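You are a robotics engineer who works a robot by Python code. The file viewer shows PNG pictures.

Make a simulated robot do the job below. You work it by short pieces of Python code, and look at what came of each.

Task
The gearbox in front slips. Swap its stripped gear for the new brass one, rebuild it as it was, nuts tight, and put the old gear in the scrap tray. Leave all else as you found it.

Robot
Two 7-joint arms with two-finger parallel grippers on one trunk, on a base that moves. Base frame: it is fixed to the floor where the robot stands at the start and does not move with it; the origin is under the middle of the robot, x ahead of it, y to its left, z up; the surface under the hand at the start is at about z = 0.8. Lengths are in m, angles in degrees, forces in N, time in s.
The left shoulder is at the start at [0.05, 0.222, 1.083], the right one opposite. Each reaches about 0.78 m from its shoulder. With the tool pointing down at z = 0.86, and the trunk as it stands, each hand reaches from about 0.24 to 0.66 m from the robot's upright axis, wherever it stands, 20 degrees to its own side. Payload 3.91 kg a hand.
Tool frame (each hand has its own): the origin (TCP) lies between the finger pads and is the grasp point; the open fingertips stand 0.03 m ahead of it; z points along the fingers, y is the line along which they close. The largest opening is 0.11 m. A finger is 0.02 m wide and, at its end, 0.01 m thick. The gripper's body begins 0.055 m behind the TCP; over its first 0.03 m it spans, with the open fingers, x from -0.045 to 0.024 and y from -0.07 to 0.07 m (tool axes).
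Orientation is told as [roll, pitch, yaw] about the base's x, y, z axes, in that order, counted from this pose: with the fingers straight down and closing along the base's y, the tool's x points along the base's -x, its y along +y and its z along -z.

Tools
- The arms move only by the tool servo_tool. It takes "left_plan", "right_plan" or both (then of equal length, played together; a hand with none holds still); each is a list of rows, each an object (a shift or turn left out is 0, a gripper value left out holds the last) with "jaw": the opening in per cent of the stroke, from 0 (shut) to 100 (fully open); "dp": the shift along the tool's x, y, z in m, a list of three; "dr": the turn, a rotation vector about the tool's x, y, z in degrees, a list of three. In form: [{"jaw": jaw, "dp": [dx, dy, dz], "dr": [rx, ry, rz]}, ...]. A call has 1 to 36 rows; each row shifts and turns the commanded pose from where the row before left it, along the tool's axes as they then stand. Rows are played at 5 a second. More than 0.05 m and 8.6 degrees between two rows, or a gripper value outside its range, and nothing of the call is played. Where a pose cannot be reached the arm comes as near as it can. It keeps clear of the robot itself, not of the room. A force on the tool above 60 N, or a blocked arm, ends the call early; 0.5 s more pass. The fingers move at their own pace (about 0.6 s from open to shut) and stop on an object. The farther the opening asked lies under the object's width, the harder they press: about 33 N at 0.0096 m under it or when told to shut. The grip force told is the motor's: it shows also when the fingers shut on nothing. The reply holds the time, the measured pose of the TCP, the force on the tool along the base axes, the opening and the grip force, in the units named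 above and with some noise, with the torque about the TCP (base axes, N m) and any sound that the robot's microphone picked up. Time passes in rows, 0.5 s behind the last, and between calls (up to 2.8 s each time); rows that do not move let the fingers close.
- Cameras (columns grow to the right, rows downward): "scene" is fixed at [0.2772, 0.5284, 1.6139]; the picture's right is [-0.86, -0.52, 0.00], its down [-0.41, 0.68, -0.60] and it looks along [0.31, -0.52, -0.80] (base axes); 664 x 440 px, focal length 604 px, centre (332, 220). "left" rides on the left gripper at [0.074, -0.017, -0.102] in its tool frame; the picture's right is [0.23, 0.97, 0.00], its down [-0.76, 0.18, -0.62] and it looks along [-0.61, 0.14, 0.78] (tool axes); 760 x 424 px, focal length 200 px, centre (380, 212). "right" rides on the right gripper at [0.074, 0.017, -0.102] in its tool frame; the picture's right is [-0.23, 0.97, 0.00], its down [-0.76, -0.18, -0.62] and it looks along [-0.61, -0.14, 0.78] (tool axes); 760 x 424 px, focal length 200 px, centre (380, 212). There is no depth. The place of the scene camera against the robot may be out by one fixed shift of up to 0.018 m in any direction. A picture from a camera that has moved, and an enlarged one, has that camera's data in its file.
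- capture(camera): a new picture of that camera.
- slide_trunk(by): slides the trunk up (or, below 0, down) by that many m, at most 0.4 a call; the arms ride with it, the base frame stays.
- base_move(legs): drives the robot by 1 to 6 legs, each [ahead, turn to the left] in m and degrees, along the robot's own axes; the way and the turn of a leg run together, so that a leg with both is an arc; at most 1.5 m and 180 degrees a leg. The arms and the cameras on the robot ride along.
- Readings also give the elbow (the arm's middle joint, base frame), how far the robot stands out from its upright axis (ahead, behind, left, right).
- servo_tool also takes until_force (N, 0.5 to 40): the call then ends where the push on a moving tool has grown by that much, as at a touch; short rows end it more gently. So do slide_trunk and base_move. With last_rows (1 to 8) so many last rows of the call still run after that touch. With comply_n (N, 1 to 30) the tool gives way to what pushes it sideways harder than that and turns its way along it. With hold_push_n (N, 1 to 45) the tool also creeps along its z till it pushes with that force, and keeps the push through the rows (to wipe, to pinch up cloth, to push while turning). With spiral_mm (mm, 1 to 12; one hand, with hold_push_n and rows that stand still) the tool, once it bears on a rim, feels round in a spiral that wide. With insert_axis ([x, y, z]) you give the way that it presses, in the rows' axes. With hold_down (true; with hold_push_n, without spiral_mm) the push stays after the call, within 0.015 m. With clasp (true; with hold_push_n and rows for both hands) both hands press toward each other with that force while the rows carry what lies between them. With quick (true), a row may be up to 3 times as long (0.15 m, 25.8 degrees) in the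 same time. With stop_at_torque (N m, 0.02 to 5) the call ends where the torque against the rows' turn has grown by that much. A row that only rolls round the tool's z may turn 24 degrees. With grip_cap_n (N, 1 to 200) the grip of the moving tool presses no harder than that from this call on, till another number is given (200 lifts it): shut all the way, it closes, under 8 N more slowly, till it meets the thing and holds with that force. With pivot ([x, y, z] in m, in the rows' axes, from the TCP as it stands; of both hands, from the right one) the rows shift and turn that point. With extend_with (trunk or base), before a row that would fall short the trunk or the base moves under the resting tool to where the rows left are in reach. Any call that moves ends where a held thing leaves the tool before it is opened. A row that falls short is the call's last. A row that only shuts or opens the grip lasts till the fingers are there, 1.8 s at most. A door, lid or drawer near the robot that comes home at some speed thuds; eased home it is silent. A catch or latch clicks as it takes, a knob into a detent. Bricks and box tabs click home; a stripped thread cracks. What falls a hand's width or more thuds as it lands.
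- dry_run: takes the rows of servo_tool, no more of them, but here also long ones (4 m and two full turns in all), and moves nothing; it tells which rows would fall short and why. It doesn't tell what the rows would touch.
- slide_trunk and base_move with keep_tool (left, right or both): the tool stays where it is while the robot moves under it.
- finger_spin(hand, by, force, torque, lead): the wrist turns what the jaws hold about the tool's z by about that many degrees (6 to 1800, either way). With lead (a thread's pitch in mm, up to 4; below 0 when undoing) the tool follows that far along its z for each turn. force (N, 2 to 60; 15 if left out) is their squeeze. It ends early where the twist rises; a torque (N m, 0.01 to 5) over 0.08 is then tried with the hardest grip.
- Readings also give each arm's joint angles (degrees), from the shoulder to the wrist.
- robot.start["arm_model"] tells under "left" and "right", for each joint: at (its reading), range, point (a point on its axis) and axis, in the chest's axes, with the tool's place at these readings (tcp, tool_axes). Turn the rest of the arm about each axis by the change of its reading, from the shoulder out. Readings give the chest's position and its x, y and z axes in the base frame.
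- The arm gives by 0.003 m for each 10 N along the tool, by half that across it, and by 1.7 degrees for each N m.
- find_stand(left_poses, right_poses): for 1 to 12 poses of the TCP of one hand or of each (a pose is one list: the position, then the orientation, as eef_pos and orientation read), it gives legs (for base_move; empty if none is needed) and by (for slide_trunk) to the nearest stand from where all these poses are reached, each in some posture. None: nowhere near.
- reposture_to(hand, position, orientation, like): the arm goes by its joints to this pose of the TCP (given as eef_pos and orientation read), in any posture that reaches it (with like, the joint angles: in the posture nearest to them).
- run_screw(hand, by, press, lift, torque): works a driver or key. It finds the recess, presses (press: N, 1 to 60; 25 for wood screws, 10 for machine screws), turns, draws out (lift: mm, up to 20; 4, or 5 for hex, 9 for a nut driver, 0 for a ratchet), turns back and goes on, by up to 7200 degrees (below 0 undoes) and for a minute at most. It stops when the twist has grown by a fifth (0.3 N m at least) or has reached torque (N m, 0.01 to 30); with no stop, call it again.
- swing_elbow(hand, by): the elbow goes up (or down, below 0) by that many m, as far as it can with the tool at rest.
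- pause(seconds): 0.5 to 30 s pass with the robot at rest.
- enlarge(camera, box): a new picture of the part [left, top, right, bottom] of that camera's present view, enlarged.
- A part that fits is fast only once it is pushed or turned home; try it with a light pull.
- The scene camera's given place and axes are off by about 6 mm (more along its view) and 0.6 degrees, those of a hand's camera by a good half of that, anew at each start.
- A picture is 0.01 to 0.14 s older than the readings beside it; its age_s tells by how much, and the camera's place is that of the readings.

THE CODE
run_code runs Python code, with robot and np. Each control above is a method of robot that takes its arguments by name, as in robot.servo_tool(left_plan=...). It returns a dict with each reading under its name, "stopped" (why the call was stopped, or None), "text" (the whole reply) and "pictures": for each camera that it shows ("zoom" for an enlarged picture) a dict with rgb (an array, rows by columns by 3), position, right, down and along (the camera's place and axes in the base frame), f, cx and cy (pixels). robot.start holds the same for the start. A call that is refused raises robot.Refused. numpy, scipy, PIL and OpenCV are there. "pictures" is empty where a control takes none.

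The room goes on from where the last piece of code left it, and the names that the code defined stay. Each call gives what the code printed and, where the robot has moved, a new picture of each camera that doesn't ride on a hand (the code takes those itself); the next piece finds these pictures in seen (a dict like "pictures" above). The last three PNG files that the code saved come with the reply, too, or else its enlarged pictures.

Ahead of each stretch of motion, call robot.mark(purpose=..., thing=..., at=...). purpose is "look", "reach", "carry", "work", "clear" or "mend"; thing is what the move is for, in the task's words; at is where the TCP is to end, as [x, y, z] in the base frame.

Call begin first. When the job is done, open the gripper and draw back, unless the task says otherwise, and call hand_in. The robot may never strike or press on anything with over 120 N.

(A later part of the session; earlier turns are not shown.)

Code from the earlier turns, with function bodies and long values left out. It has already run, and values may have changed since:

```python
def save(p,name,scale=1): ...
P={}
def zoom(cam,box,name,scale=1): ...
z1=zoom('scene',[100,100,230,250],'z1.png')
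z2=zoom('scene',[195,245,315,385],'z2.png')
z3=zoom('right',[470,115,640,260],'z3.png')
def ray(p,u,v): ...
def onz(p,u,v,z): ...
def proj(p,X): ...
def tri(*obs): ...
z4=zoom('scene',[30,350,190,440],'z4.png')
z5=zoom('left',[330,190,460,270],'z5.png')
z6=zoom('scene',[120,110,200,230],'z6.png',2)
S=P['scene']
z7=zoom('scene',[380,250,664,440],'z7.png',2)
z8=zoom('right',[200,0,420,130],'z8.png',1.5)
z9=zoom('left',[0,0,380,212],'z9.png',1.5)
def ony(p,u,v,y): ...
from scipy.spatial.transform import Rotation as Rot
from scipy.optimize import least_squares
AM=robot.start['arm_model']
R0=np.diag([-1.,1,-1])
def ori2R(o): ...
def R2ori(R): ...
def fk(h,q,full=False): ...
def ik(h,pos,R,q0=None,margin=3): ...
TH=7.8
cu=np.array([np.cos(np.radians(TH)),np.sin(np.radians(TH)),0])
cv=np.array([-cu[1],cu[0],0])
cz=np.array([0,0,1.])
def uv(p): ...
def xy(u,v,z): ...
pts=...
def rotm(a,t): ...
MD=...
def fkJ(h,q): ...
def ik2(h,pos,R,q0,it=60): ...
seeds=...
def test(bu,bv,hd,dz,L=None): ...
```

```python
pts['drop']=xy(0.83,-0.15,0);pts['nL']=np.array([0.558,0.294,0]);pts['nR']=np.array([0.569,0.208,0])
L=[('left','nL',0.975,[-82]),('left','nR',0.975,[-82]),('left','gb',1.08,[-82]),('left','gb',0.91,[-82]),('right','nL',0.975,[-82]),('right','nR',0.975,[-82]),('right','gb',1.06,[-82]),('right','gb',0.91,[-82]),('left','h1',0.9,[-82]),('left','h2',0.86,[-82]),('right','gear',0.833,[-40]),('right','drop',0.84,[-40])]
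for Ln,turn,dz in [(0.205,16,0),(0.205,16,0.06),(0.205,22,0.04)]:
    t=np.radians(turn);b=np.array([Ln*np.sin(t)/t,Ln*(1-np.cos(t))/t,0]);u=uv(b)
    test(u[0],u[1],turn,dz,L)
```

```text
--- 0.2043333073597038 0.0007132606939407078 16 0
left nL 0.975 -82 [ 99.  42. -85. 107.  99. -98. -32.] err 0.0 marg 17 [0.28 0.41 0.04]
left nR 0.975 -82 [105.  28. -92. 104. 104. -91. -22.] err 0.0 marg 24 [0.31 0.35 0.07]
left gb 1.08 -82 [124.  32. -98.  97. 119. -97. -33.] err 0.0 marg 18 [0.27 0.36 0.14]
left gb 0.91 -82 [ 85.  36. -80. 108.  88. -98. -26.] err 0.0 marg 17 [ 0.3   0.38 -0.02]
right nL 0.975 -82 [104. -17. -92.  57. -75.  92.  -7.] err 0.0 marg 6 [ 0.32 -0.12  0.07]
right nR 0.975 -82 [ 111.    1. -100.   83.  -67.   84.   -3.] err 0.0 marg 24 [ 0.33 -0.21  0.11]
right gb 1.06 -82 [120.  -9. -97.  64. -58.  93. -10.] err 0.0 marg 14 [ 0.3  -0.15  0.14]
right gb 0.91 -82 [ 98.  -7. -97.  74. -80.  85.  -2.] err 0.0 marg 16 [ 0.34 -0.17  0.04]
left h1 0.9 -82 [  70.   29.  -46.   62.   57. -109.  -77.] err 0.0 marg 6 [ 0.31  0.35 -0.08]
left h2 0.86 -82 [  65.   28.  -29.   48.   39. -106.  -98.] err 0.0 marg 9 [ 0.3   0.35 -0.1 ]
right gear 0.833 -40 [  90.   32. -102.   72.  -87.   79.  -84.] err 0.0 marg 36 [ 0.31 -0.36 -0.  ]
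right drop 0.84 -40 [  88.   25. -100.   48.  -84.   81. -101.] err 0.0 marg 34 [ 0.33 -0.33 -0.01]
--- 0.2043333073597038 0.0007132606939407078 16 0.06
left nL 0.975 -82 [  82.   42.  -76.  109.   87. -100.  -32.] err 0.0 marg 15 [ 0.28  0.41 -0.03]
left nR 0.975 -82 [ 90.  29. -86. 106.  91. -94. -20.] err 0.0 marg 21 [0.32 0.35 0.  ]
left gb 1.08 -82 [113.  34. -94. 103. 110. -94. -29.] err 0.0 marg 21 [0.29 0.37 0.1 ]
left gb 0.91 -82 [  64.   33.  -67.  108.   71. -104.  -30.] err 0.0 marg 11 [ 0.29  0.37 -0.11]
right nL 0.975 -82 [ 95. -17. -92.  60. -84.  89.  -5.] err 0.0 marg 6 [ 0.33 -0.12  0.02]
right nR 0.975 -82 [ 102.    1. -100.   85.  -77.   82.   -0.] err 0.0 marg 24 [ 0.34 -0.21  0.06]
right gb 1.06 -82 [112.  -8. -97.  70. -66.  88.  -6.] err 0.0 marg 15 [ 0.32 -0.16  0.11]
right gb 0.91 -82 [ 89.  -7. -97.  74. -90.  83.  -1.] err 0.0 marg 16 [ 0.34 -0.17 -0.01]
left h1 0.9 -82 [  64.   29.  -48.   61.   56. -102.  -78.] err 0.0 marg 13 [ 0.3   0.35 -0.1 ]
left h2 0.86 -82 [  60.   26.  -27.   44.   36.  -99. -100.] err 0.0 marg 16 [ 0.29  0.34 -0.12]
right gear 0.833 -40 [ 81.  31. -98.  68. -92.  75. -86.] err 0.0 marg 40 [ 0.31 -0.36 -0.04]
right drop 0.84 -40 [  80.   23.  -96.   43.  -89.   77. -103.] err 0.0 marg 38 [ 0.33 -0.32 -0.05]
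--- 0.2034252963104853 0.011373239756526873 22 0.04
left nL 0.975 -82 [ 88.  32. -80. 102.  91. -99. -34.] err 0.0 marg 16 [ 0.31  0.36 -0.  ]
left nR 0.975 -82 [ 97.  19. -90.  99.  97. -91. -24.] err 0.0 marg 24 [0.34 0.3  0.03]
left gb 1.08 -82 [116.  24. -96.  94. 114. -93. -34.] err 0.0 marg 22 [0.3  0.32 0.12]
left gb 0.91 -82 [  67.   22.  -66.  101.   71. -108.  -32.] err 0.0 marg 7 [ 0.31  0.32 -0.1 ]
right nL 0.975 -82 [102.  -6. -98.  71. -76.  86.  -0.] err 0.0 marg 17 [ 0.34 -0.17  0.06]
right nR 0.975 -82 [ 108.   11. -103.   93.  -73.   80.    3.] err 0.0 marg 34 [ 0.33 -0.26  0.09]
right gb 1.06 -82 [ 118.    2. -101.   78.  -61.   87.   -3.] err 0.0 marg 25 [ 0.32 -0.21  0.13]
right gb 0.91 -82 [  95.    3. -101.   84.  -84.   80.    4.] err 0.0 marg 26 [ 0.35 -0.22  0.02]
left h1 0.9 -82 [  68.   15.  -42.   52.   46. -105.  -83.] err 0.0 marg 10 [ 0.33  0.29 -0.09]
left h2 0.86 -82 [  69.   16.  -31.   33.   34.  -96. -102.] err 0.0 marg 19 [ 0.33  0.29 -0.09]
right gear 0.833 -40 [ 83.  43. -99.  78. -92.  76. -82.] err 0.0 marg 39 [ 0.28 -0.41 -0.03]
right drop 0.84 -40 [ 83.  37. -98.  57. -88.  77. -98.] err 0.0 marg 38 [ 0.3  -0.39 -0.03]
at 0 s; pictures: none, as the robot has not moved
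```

```python
def show(r,hs=('left','right')):
    print('t',r.get('time_s'),'stopped',r.get('stopped'))
    for h in hs:
        print(h,r[h+'_eef_pos'],r[h+'_orientation'],'F',r[h+'_force'],'T',r[h+'_torque'],'gap',r[h+'_finger_gap'],r[h+'_finger_force'],'q',r[h+'_joint angles'])
robot.mark(purpose='reach',thing='front gearbox',at=[0.585,0.177,1.119])
r=robot.slide_trunk(by=0.04);print(r['text'])
r=robot.base_move(legs=[[0.11,26]]);print(r['text'])
P1={c:robot.capture(camera=c)['pictures'][c] for c in ['scene','left','right']}
save(P1['left'],'l.png',1.5);save(P1['right'],'r.png',1.5)
```

```text
time_s: 1.1
left_eef_pos: [0.3702, 0.3915, 1.1015]
left_orientation: [0.0, 0.0, 0.1]
left_force: [0.2, 0.2, 0.7]
left_torque: [-0.02, -0.01, -0.02]
left_finger_gap: 0.1099
left_finger_force: 0.0
left_joint angles: [-12.0, 117.2, 24.8, 102.0, 118.4, -94.6, 22.0]
left_elbow: [0.0988, 0.4819, 1.2602]
right_eef_pos: [0.4032, 0.0051, 1.1194]
right_orientation: [-0.1, 0.0, 0.0]
right_force: [-0.9, 0.8, 0.0]
right_torque: [0.0, 0.01, -0.02]
right_finger_gap: 0.11
right_finger_force: 0.1
right_joint angles: [104.8, 10.0, -73.3, 84.8, -76.3, 110.0, -100.5]
right_elbow: [0.3325, -0.2536, 1.2043]
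trunk travel left (down, up): [-0.365, 0.117]
robot x, y, heading: [-0.0021, 0.0012, -0.1]
stands out: [0.449, 0.293, 0.553, 0.319]
chest position: [-0.0005, 0.0004, 1.1229]
chest axes: [[1.0, 0.0, -0.0002], [0.0, 1.0, -0.0001], [0.0002, 0.0001, 1.0]]
time_s: 3.0
left_eef_pos: [0.2687, 0.5395, 1.1041]
left_orientation: [0.0, -0.1, 25.8]
left_force: [-0.4, 0.1, -0.4]
left_torque: [0.01, -0.02, -0.01]
left_finger_gap: 0.1099
left_finger_force: 0.0
left_joint angles: [-11.9, 117.4, 24.9, 101.9, 118.6, -94.6, 22.0]
left_elbow: [-0.0159, 0.5017, 1.26]
right_eef_pos: [0.4685, 0.2055, 1.118]
right_orientation: [0.1, 0.0, 25.8]
right_force: [-0.8, -0.4, 0.2]
right_torque: [-0.01, 0.0, 0.02]
right_finger_gap: 0.11
right_finger_force: 0.1
right_joint angles: [104.9, 9.9, -73.2, 84.6, -76.3, 110.1, -100.6]
right_elbow: [0.5213, -0.0562, 1.2015]
trunk travel left (down, up): [-0.365, 0.117]
robot x, y, heading: [0.1054, 0.0248, 25.8]
stands out: [0.449, 0.293, 0.553, 0.318]
chest position: [0.1064, 0.0258, 1.1221]
chest axes: [[0.8999, 0.4361, 0.0001], [-0.4361, 0.8999, -0.0001], [-0.0001, 0.0001, 1.0]]
at 3 s; pictures: scene, l.png, r.png
```

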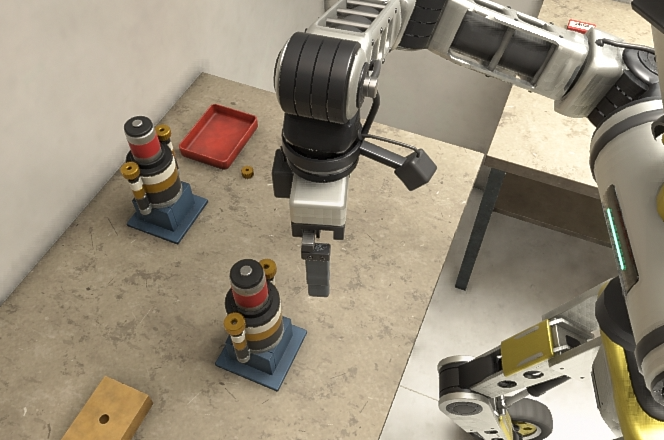

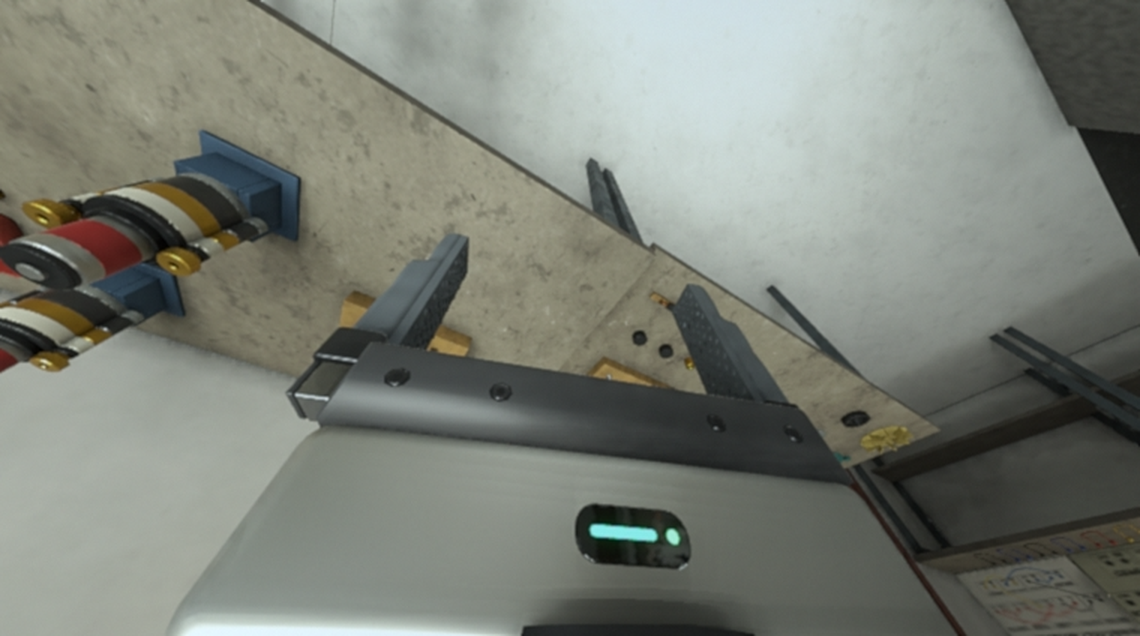

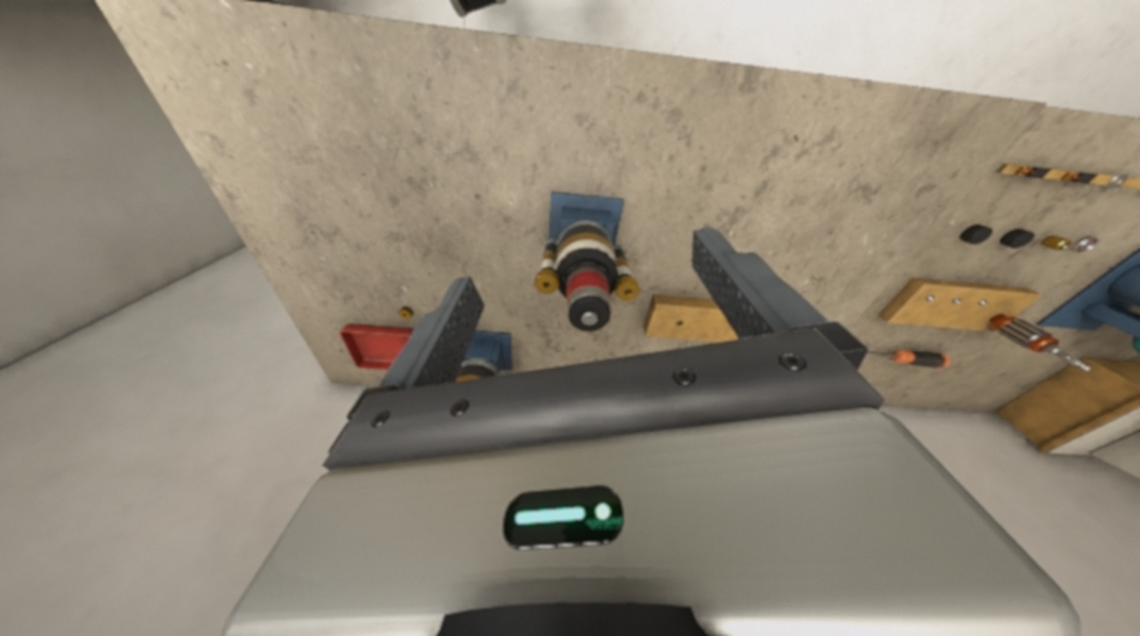

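```python
for z in (0.7,0.75,0.8,0.85):
    p=onz(S,595,372,z);d=p-np.array([0.1054,0.0248,0]);h=np.radians(25.8)
    print(z,uv(p),'ahead',d@[np.cos(h),np.sin(h),0],'left',d@[-np.sin(h),np.cos(h),0])
a1=zoom('scene',[180,250,340,395],'a1.png',2)
a2=zoom('right',[330,120,460,230],'a2.png',2)
a3=zoom('left',[0,75,210,200],'a3.png',2)
a4=zoom('scene',[260,170,380,305],'a4.npy.png',2) if False else robot.enlarge(camera='scene',box=[260,170,380,305])['pictures']['zoom']
a5=robot.enlarge(camera='right',box=[220,185,346,255])['pictures']['zoom']
a6=robot.enlarge(camera='right',box=[410,180,536,250])['pictures']['zoom']
```

```text
0.7 [ 0.1144 -0.036   0.7   ] ahead -0.008058441134506298 left -0.04605376533736766
0.75 [ 0.1271 -0.0075  0.75  ] ahead 0.01283638257187887 left -0.02281918848304292
0.8 [0.1397 0.0211 0.8   ] ahead 0.03373120627826397 left 0.00041538837128173245
0.85 [0.1524 0.0496 0.85  ] ahead 0.054626029984649105 left 0.023649965225606417
at 3 s; pictures: a1.png, a2.png, a3.png
```

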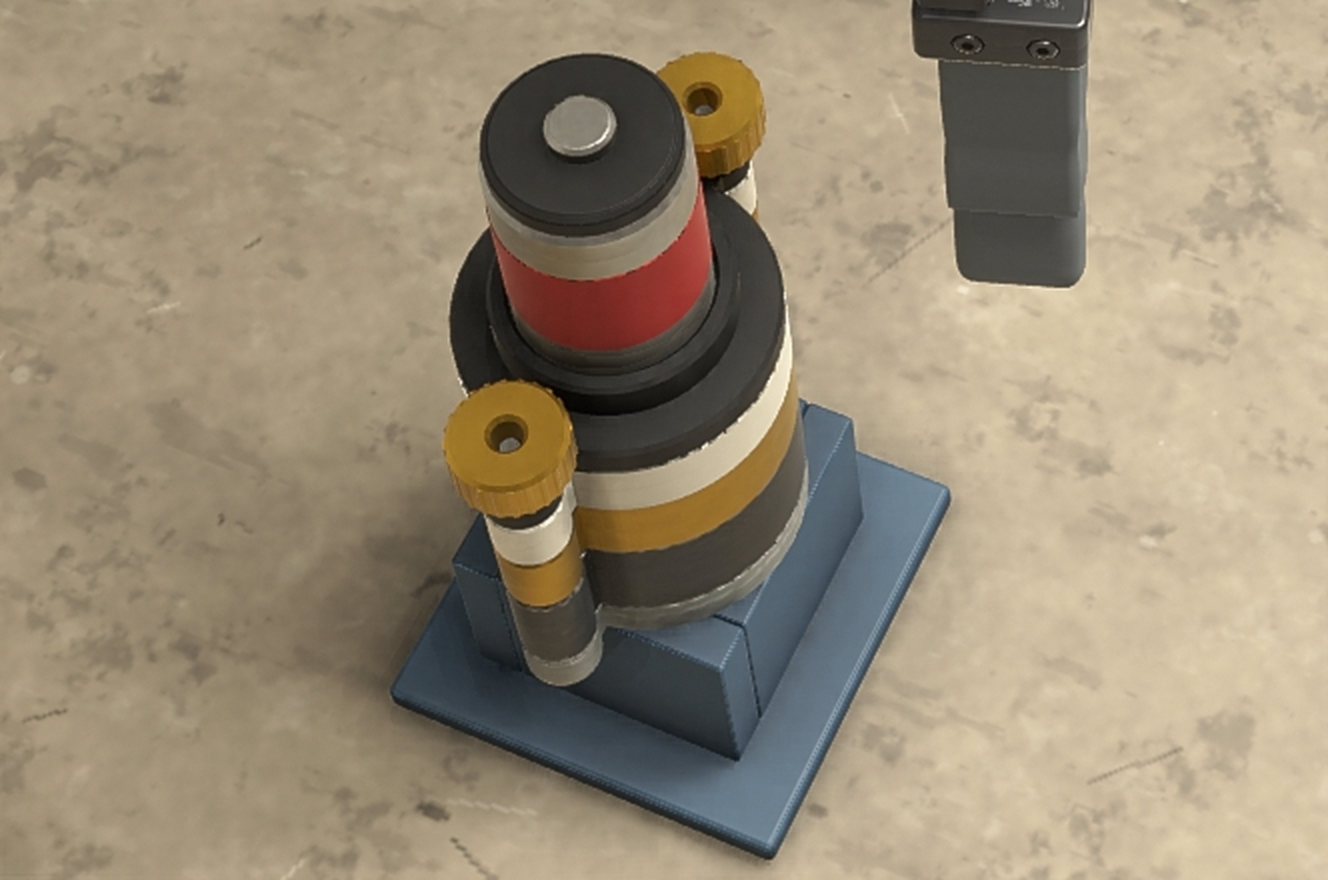

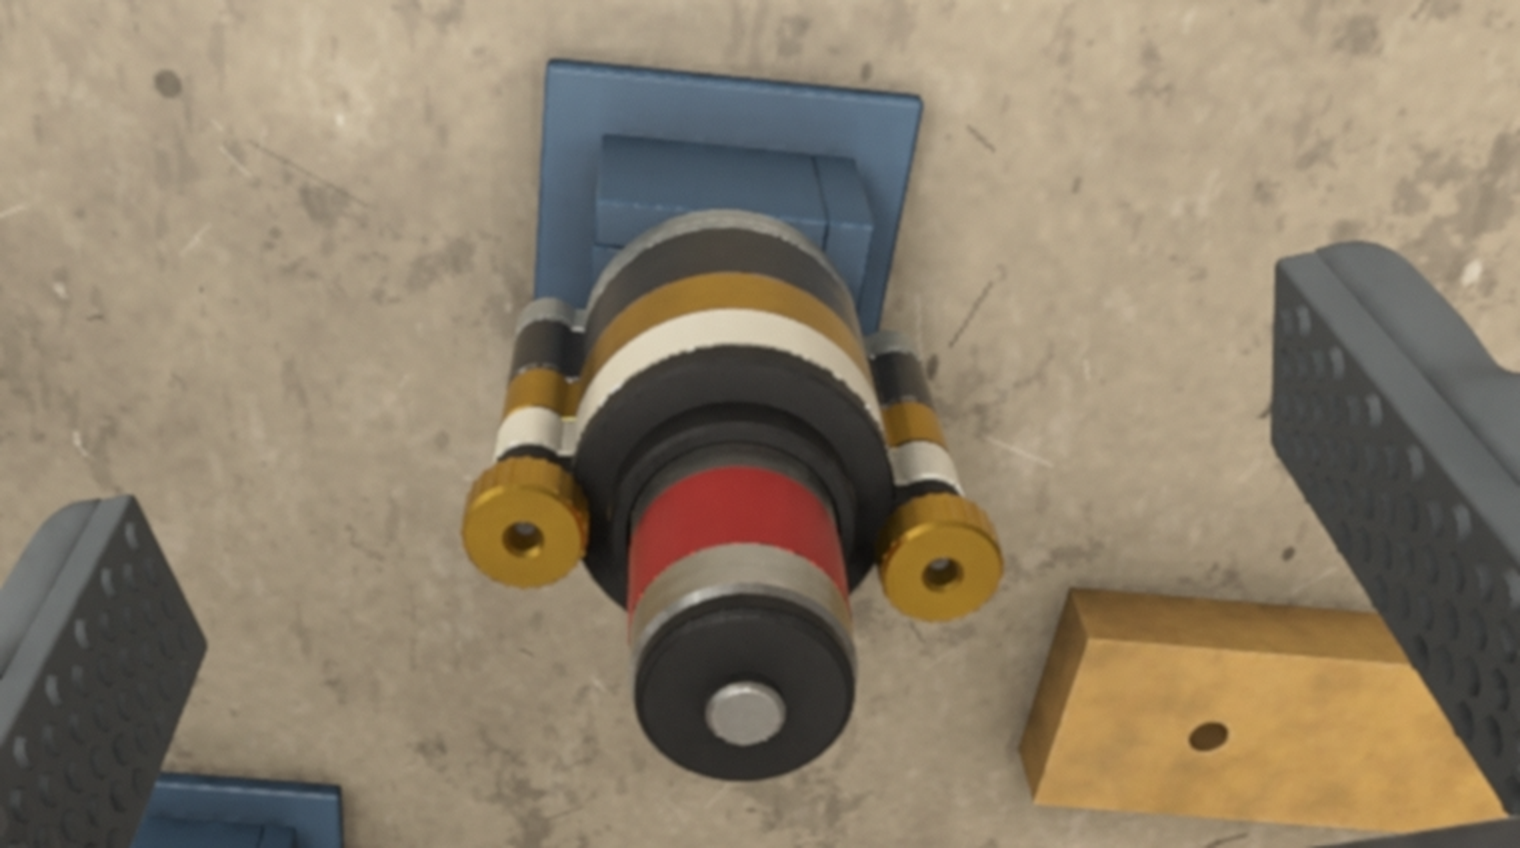

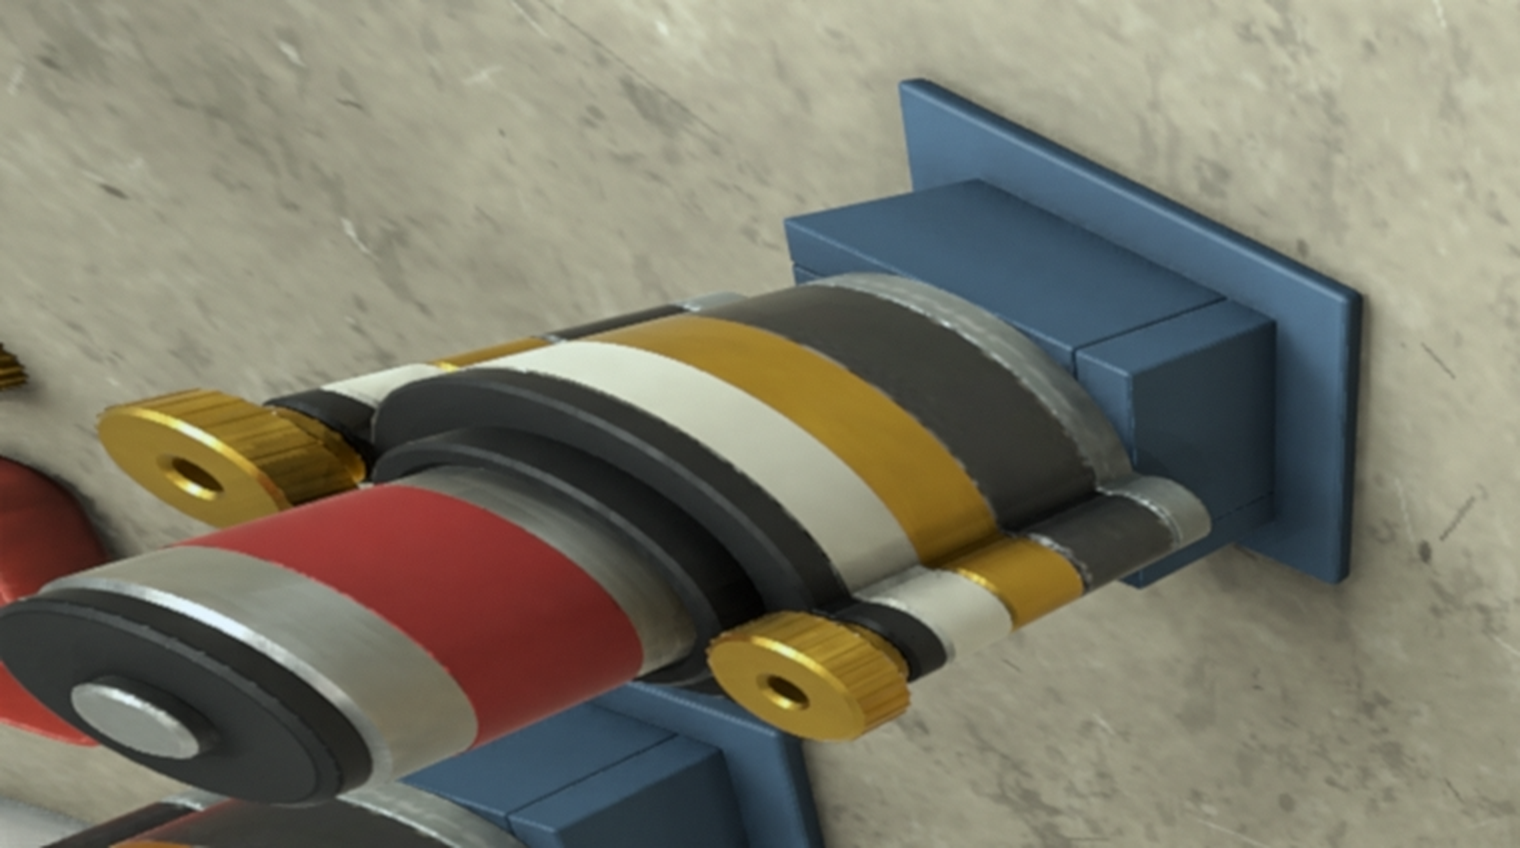

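```python
print('nutL',tri((a1,506/2,433/2),(a2,942/2,573/2),(a3,783/2,691/2),(z3,526,254)))
print('nutR',tri((a1,701/2,97/2),(a2,523/2,539/2),(a3,191/2,477/2)))
print('shaft',tri((a1,579/2,125/2),(a2,745/2,714/2),(a3,135/2,720/2),(z3,511,355)))
print('nutL hands',tri((a2,942/2,573/2),(a3,783/2,691/2),(z3,526,254)))
print('nutL right only',tri((a2,942/2,573/2),(z3,526,254)))
print('shaft right only',tri((a2,745/2,714/2),(z3,511,355)))
print('plate corner',tri((a1,772/2,846/2),(a2,920/2,99/2),(a3,1352/2,298/2)))
for i in range(6):
    r=robot.capture(camera='right');print(r.get('right_eef_pos'),r.get('right_orientation'),r['pictures']['right']['position'],r['pictures']['right']['along'],r.get('time_s'))
print(r['text'])
```

```text
nutL (array([0.5543, 0.2899, 0.9547]), [array([11.9, -5.4]), array([0.2, 6.2]), array([10.6, 10.7]), array([-3.2, -6.4])])
nutR (array([0.5662, 0.2033, 0.9521]), [array([13.1, -2.9]), array([-0.6,  4.9]), array([20.9,  9.8])])
shaft (array([0.5601, 0.2467, 1.0061]), [array([12.8, -5.1]), array([0.9, 7. ]), array([16.5, 12.8]), array([-4.3, -7.1])])
nutL hands (array([0.5511, 0.2874, 0.9574]), [array([-2.1,  2.5]), array([-4. ,  5.3]), array([-1.3, -7.5])])
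nutL right only (array([0.55  , 0.2858, 0.9609]), [array([-3.5,  4.3]), array([ 2.6, -4.5])])
shaft right only (array([0.5557, 0.2435, 1.011 ]), [array([-3.7,  4.9]), array([ 2.1, -4.9])])
plate corner (array([0.5036, 0.2896, 0.7997]), [array([10.3, -2.1]), array([-1.3,  2.4]), array([6.8, 7.5])])
None None [0.3924 0.1899 1.2211] [ 0.6088  0.1373 -0.7814] None
None None [0.3924 0.1899 1.2211] [ 0.6088  0.1373 -0.7814] None
None None [0.3924 0.1899 1.2211] [ 0.6088  0.1373 -0.7814] None
None None [0.3924 0.1899 1.2211] [ 0.6088  0.1373 -0.7814] None
None None [0.3924 0.1899 1.2211] [ 0.6088  0.1373 -0.7814] None
None None [0.3924 0.1899 1.2211] [ 0.6088  0.1373 -0.7814] None
taken
at 3 s; pictures: none, as the robot has not moved
```

```python
import time, cv2
VIEWS=[]
def mosaic(cam,k=3,box=None,tag=''):
    # one big picture, k times enlarged
    W,H=(664,440) if cam=='scene' else (760,424)
    base=robot.capture(camera=cam)['pictures'][cam]
    if box is None: box=[0,0,W,H]
    out=np.zeros((int((box[3]-box[1])*k),int((box[2]-box[0])*k),3),np.uint8)
    f=base['f']*k;cx=(base['cx']-box[0])*k;cy=(base['cy']-box[1])*k
    w,h=W/k,H/k
    nx=int(np.ceil((box[2]-box[0])/w-1e-6));ny=int(np.ceil((box[3]-box[1])/h-1e-6))
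    for j in range(ny):
        for i in range(nx):
            x0=min(box[0]+i*w,W-w);y0=min(box[1]+j*h,H-h)
            z=robot.enlarge(camera=cam,box=[x0,y0,x0+w,y0+h])['pictures']['zoom']
            s=f/z['f']
            M=np.array([[s,0,cx-s*z['cx']+0.5*s-0.5],[0,s,cy-s*z['cy']+0.5*s-0.5]])
            im=cv2.warpAffine(np.asarray(z['rgb']),M,(out.shape[1],out.shape[0]),flags=cv2.INTER_CUBIC,borderMode=cv2.BORDER_REPLICATE)
            m=cv2.warpAffine(np.ones((H,W),np.uint8),M,(out.shape[1],out.shape[0]),flags=cv2.INTER_NEAREST)>0
            out[m]=im[m]
    p=dict(base);p.update(rgb=out,f=f,cx=cx,cy=cy,cam=cam,tag=tag)
    return p
t0=time.time()
VIEWS.append(mosaic('right',3,[0,0,760,283],'R1'));print(time.time()-t0)
VIEWS.append(mosaic('left',3,[0,0,760,283],'L1'))
VIEWS.append(mosaic('scene',2,None,'S1'));print(time.time()-t0)
robot.mark(purpose='reach',thing='front gearbox',at=[0.601,0.173,1.119])
r=robot.base_move(legs=[[0.115,-11]]);print(r['text']);last=r
VIEWS.append(mosaic('right',3,[0,0,760,283],'R2'))
VIEWS.append(mosaic('left',3,[0,0,760,283],'L2'))
save(VIEWS[-2],'r.png',0.7);save(VIEWS[-1],'l.png',0.7)
```

```text
8.530020236968994
19.102509021759033
time_s: 4.5
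left_eef_pos: [0.4727, 0.5378, 1.1044]
left_orientation: [-0.1, 0.0, 14.8]
left_force: [-0.5, 0.3, -0.6]
left_torque: [0.01, -0.01, 0.01]
left_finger_gap: 0.1099
left_finger_force: 0.2
left_joint angles: [-12.1, 117.5, 25.0, 101.9, 118.6, -94.5, 22.0]
left_elbow: [0.1837, 0.5551, 1.2635]
right_eef_pos: [0.603, 0.1717, 1.1187]
right_orientation: [0.0, 0.0, 14.9]
right_force: [0.1, -0.8, -0.2]
right_torque: [0.0, 0.01, 0.01]
right_finger_gap: 0.11
right_finger_force: 0.1
right_joint angles: [104.9, 10.0, -73.2, 84.7, -76.3, 110.1, -100.6]
right_elbow: [0.6059, -0.0977, 1.2023]
trunk travel left (down, up): [-0.365, 0.117]
robot x, y, heading: [0.2118, 0.0649, 14.7]
stands out: [0.449, 0.293, 0.553, 0.319]
chest position: [0.2135, 0.0634, 1.1234]
chest axes: [[0.9669, 0.2552, -0.0002], [-0.2552, 0.9669, 0.0001], [0.0003, 0.0, 1.0]]
at 4 s; pictures: scene, r.png, l.png
```

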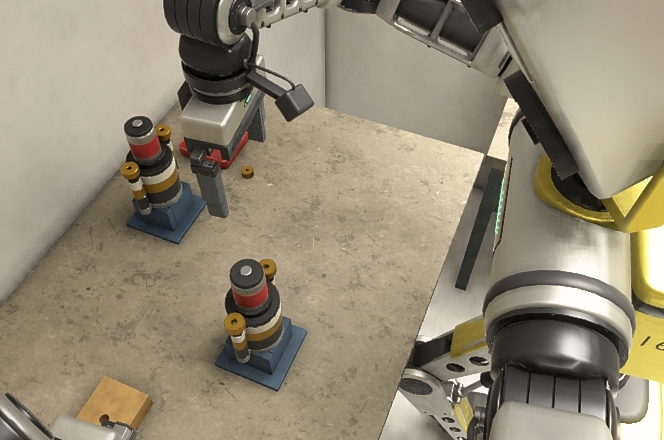

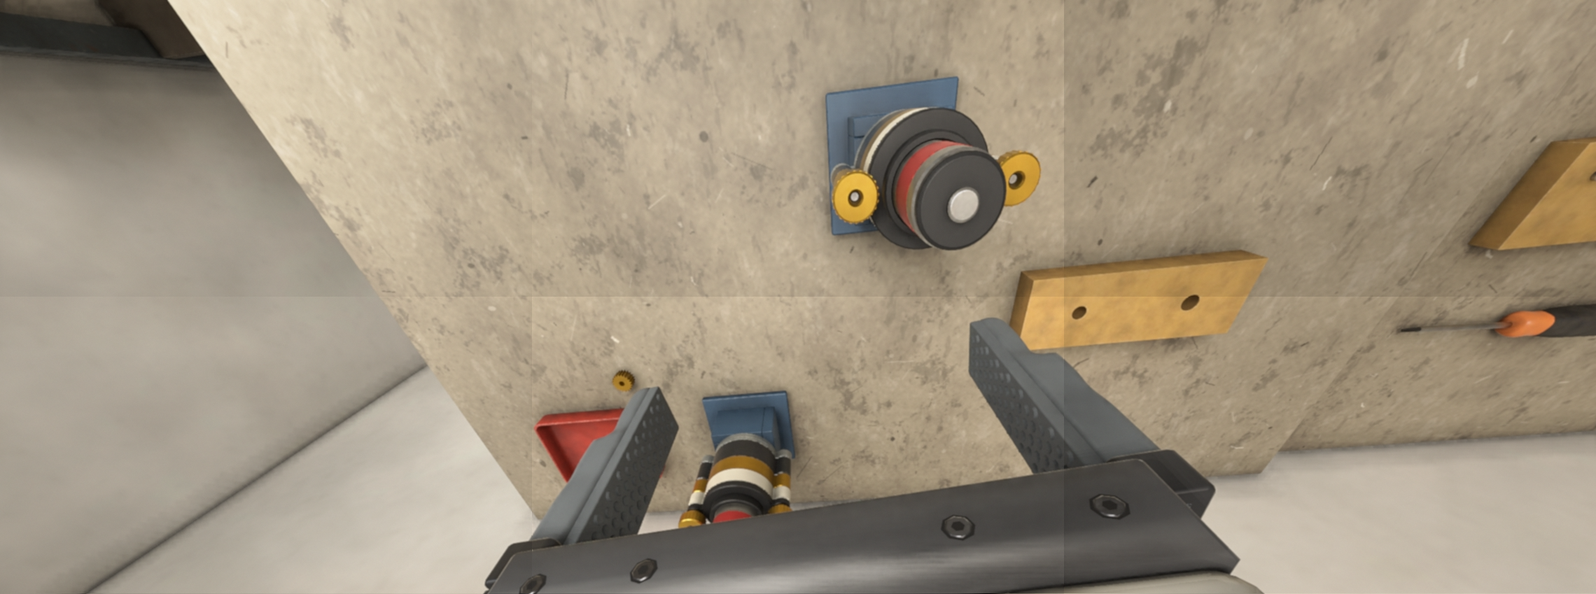

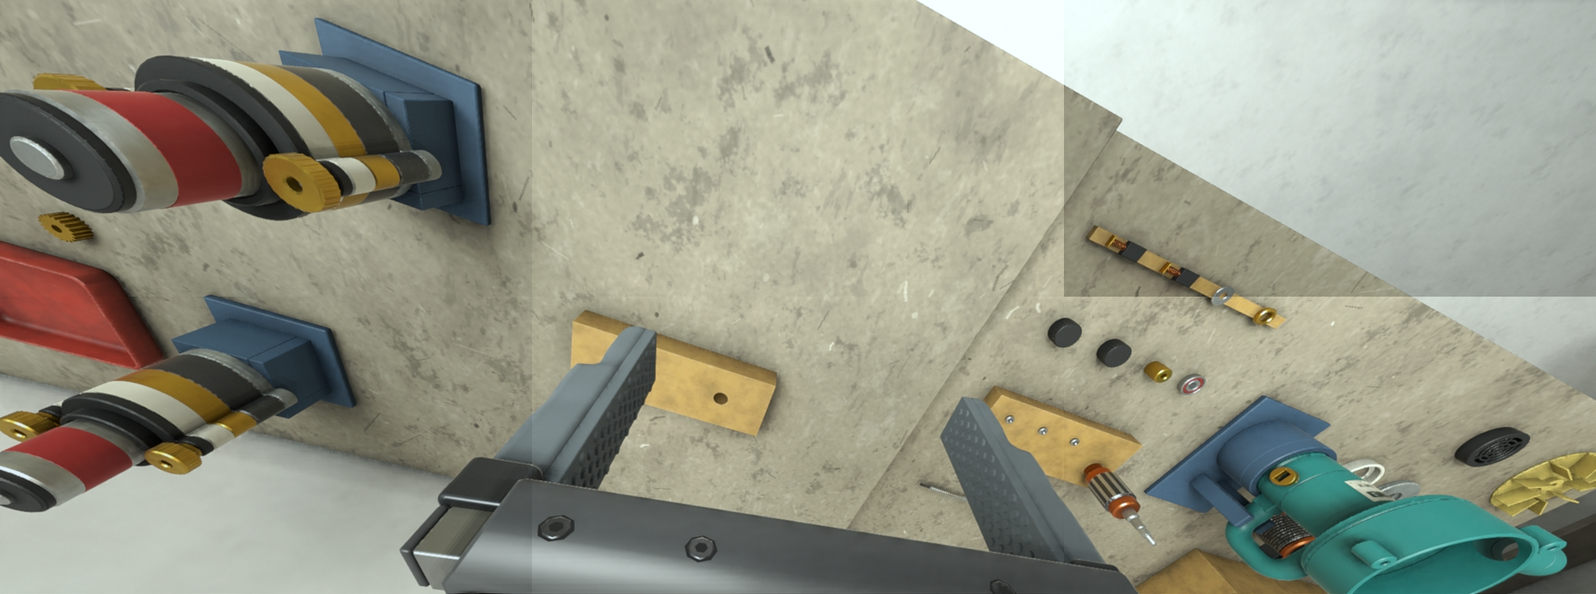

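```python
CAL={c:np.zeros(6) for c in ('scene','left','right')}
ZT=0.8
def camR(p):
    M=np.array([p['right'],p['down'],p['along']]).T
    U,_,Vt=np.linalg.svd(M);return U@Vt
def corr(p,cam=None,c=None,vn=None):
    cam=cam or p['cam']; c=CAL[cam] if c is None else c
    if vn is None: vn=p.get('vn',np.zeros(6))
    R=camR(p);t=np.array(p['position'])+R@c[:3]+vn[:3]
    R=Rot.from_rotvec(vn[3:]).as_matrix()@R@Rot.from_rotvec(c[3:]).as_matrix()
    q=dict(p);q.update(position=t,right=R[:,0],down=R[:,1],along=R[:,2]);return q
def projN(p,X):
    X=np.asarray(X,float)-p['position'];a=X@p['along']
    return np.stack([p['cx']+p['f']*(X@p['right'])/a,p['cy']+p['f']*(X@p['down'])/a],-1),a
def ortho(p,c,half,res,z,ax=None):
    # top view, picture up = +u (ahead), picture right = -v
    hu,hv=(half,half) if np.isscalar(half) else half
    nu=int(round(2*hu/res));nv=int(round(2*hv/res))
    U=(hu-(np.arange(nu)+.5)*res)[:,None];V=(hv-(np.arange(nv)+.5)*res)[None,:]
    X=np.array([c[0],c[1],z])+U[...,None]*cu+V[...,None]*cv
    px,a=projN(p,X);px=(px-0.5).astype(np.float32);px[a<0.01]=-10
    im=cv2.remap(np.asarray(p['rgb']),px[...,0],px[...,1],cv2.INTER_CUBIC,borderValue=0)
    ok=(px[...,0]>1)&(px[...,1]>1)&(px[...,0]<p['rgb'].shape[1]-2)&(px[...,1]<p['rgb'].shape[0]-2)
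    return im,ok,X
OC=xy(0.69,0.2,0)
def feat(p):
    im,ok,X=ortho(corr(p),OC,(0.29,0.46),0.0006,ZT)
    g=np.log(im.astype(np.float32).mean(2)+5)
    h=cv2.GaussianBlur(g,(0,0),1.5)-cv2.GaussianBlur(g,(0,0),8)
    f=im.astype(np.float32)+1
    tab=ok&(f[...,0]/f[...,2]>1.05)&(f[...,0]/f[...,2]<1.6)&(f.mean(2)>70)&(f[...,0]/f[...,1]<1.2)
    tab=cv2.morphologyEx(tab.astype(np.uint8),cv2.MORPH_CLOSE,np.ones((7,7),np.uint8))
    tab=cv2.erode(tab,np.ones((15,15),np.uint8))>0
    return np.clip(h,-.15,.15),tab,X
def match(i,j,F,sr=28,w=28,step=56,thr=0.72):
    A,ma,X=F[i];B,mb,_=F[j];out=[]
    for y in range(w+sr,A.shape[0]-w-sr,step):
        for x in range(w+sr,A.shape[1]-w-sr,step):
            if not(ma[y-w:y+w,x-w:x+w].all() and mb[y-w:y+w,x-w:x+w].all()):continue
            c=cv2.matchTemplate(B[y-w-sr:y+w+sr,x-w-sr:x+w+sr],A[y-w:y+w,x-w:x+w],cv2.TM_CCOEFF_NORMED)
            _,m,_,(a,b)=cv2.minMaxLoc(c)
            if m<thr or min(a,b)<1 or max(a,b)>2*sr-1:continue
            dx=a-sr+.5*(c[b,a-1]-c[b,a+1])/(c[b,a-1]-2*m+c[b,a+1]);dy=b-sr+.5*(c[b-1,a]-c[b+1,a])/(c[b-1,a]-2*m+c[b+1,a])
            Xa=X[y,x];Xb=Xa-0.0006*(dy*cu+dx*cv)
            out.append(np.r_[proj(corr(VIEWS[i]),Xa),proj(corr(VIEWS[j]),Xb)])
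    return np.array(out)
MATCH={}
def onzN(p,px,z):
    d=p['along']+np.outer((px[:,0]-p['cx'])/p['f'],p['right'])+np.outer((px[:,1]-p['cy'])/p['f'],p['down'])
    return p['position']+d*((z-p['position'][2])/d[:,2])[:,None]
def rematch(only=None,sr=28):
    F=[feat(p) for p in VIEWS]
    for i in range(len(VIEWS)):
        for j in range(i+1,len(VIEWS)):
            if only is not None and i not in only and j not in only: continue
            m=match(i,j,F,sr=sr)
            if len(m)>=4: MATCH[(i,j)]=m
EXTRA=[]
def BA(vt=0.0006,vr=0.001):
    global ZT
    cams=['scene','left','right'];n=len(VIEWS)
    def f(x):
        C={c:x[6*k:6*k+6] for k,c in enumerate(cams)};z=0.8+x[18];vn=x[19:].reshape(n,6)
        Q=[corr(p,c=C[p['cam']],vn=vn[k] if p['cam']!='scene' else np.zeros(6)) for k,p in enumerate(VIEWS)]
        res=[]
        for (i,j),m in MATCH.items():
            d=(onzN(Q[i],m[:,:2],z)-onzN(Q[j],m[:,2:],z))[:,:2]/0.0004
            nn=np.linalg.norm(d,axis=1,keepdims=True)
            res.append((d/np.sqrt(1+nn*nn/4)).ravel() if ROB else d.ravel()/np.sqrt(1+np.repeat(nn,2)/2))
        res.append(C['scene']/[.008,.008,.012,.01,.01,.01])
        for c in cams[1:]:res.append(C[c]/[.003,.003,.004,.006,.006,.006])
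        res.append([x[18]/0.01]);res.append((vn/[vt,vt,vt,vr,vr,vr]).ravel())
        for e in EXTRA: res.append(e(C,z,Q))
        return np.concatenate(res)
    x0=np.r_[np.concatenate([CAL[c] for c in cams]),ZT-0.8,np.concatenate([p.get('vn',np.zeros(6)) for p in VIEWS])]
    s=least_squares(f,x0,x_scale=0.001,max_nfev=30)
    sd=np.sqrt(np.diag(np.linalg.inv(s.jac.T@s.jac)))
    for k,c in enumerate(cams):
        CAL[c]=s.x[6*k:6*k+6];print(c,'t mm',np.round(CAL[c][:3]*1e3,1),'+-',np.round(sd[6*k:6*k+3]*1e3,1),'r deg',np.round(np.degrees(CAL[c][3:]),2))
    ZT=0.8+s.x[18];print('ZT',ZT,sd[18])
    for k,p in enumerate(VIEWS):
        p['vn']=s.x[19+6*k:25+6*k] if p['cam']!='scene' else np.zeros(6)
        print(p['tag'],np.round(p['vn'][:3]*1e3,1),np.round(np.degrees(p['vn'][3:]),2))
    allr=np.concatenate([np.linalg.norm(onzN(corr(VIEWS[i]),m[:,:2],ZT)-onzN(corr(VIEWS[j]),m[:,2:],ZT),axis=1) for (i,j),m in MATCH.items()])
    print('n',len(allr),'median mm',np.median(allr)*1e3,'90%',np.percentile(allr,90)*1e3)
ROB=False
for c in ('left','right'):
    p=dict(P[c]);p.update(cam=c,tag=c+'0');VIEWS.append(p)
rematch();print({k:len(v) for k,v in MATCH.items()})
BA()
rematch(sr=10);BA()
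```

```text
{(0, 1): 75, (0, 2): 54, (0, 3): 90, (0, 4): 62, (0, 5): 122, (0, 6): 88, (1, 2): 56, (1, 3): 69, (1, 4): 84, (1, 5): 72, (1, 6): 41, (2, 3): 67, (2, 4): 47, (2, 5): 48, (2, 6): 45, (3, 4): 97, (3, 5): 75, (3, 6): 75, (4, 5): 65, (4, 6): 42, (5, 6): 117}
scene t mm [ 6.6 -0.8  7.2] +- [1.5 1.8 2.3] r deg [0.38 0.33 0.34]
left t mm [-4.4 -2.1 -2.2] +- [1.3 1.7 2.2] r deg [ 0.   -0.06 -0.07]
right t mm [-4.7  1.3 -0.1] +- [1.4 1.8 2.2] r deg [ 0.36 -0.16 -0.46]
ZT 0.7980331361859117 0.0027161277223816923
R1 [0.4 0.  0.6] [-0.04  0.02  0.03]
L1 [ 0.9 -0.2  0.3] [0.07 0.01 0.07]
S1 [0. 0. 0.] [0. 0. 0.]
R2 [-0.  -0.  -0.4] [ 0.01 -0.04  0.02]
L2 [-0.6  0.5  0.1] [-0.   -0.02 -0.  ]
left0 [-0.3 -0.2 -0.4] [-0.06  0.04 -0.06]
right0 [-0.4  0.  -0.1] [ 0.02  0.02 -0.04]
n 1491 median mm 0.09974505463059681 90% 0.2617273126938455
scene t mm [ 6.6 -0.7  7.2] +- [1.5 1.8 2.3] r deg [0.38 0.34 0.35]
left t mm [-4.3 -2.2 -2.3] +- [1.3 1.7 2.2] r deg [ 0.01 -0.06 -0.06]
right t mm [-4.7  1.2 -0.2] +- [1.4 1.8 2.2] r deg [ 0.37 -0.17 -0.45]
ZT 0.7980542484220792 0.002715236938576006
R1 [0.5 0.  0.6] [-0.04  0.02  0.03]
L1 [ 0.8 -0.3  0.3] [0.07 0.01 0.07]
S1 [0. 0. 0.] [0. 0. 0.]
R2 [-0.  -0.  -0.4] [ 0.01 -0.04  0.02]
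L2 [-0.6  0.5  0.1] [-0.   -0.02 -0.  ]
left0 [-0.3 -0.2 -0.4] [-0.06  0.05 -0.07]
right0 [-0.4 -0.  -0.1] [ 0.02  0.02 -0.04]
n 1496 median mm 0.07953763716446077 90% 0.24855315803895583
at 4 s; pictures: none, as the robot has not moved
```

```python
def tag(p,cam,view=None):
    p['cam']=cam
    if view is not None: p['view']=view
    return p
def C_(p):
    if 'view' in p: return corr(p,vn=VIEWS[p['view']].get('vn',np.zeros(6)))
    return corr(p)
for p in (a1,a4,z1,z2,z4,z6):tag(p,'scene')
for p in (a2,a5,a6):tag(p,'right',0)
tag(a3,'left',1);tag(z3,'right',6);tag(z5,'left',5)
def T3(*obs):
    X,r=tri(*[(C_(p),u,v) for p,u,v in obs]);return X,uv(X),r
b1=tag(zoom('right',[380,30,507,125],'b1.png',2),'right',3)
print('nutL',T3((a1,506/2,433/2),(a2,942/2,573/2),(a3,783/2,691/2),(z3,526,254)))
print('nutR',T3((a1,701/2,97/2),(a2,523/2,539/2),(a3,191/2,477/2)))
print('shaft',T3((a1,579/2,125/2),(a2,745/2,714/2),(a3,135/2,720/2),(z3,511,355)))
fR=tag(zoom('right',[240,135,570,290],'b2.png',2),'right',3)
b3=tag(zoom('scene',[170,110,300,225],'b3.png',2),'scene')
```

```text
nutL (array([0.5508, 0.2822, 0.9568]), array([0.584 , 0.2049, 0.9568]), [array([0.7, 0.4]), array([0.5, 0.7]), array([-0.2,  0.1]), array([-0.8,  0.1])])
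nutR (array([0.5625, 0.1968, 0.9566]), array([0.5841, 0.1187, 0.9566]), [array([0.4, 0.5]), array([-0.3,  0.6]), array([0.1, 0.1])])
shaft (array([0.5566, 0.2396, 1.0081]), array([0.5839, 0.1619, 1.0081]), [array([0.5, 0. ]), array([ 0.4, -0. ]), array([-0. ,  0.8]), array([-0.7, -0.1])])
at 4 s; pictures: b1.png, b2.png, b3.png
```

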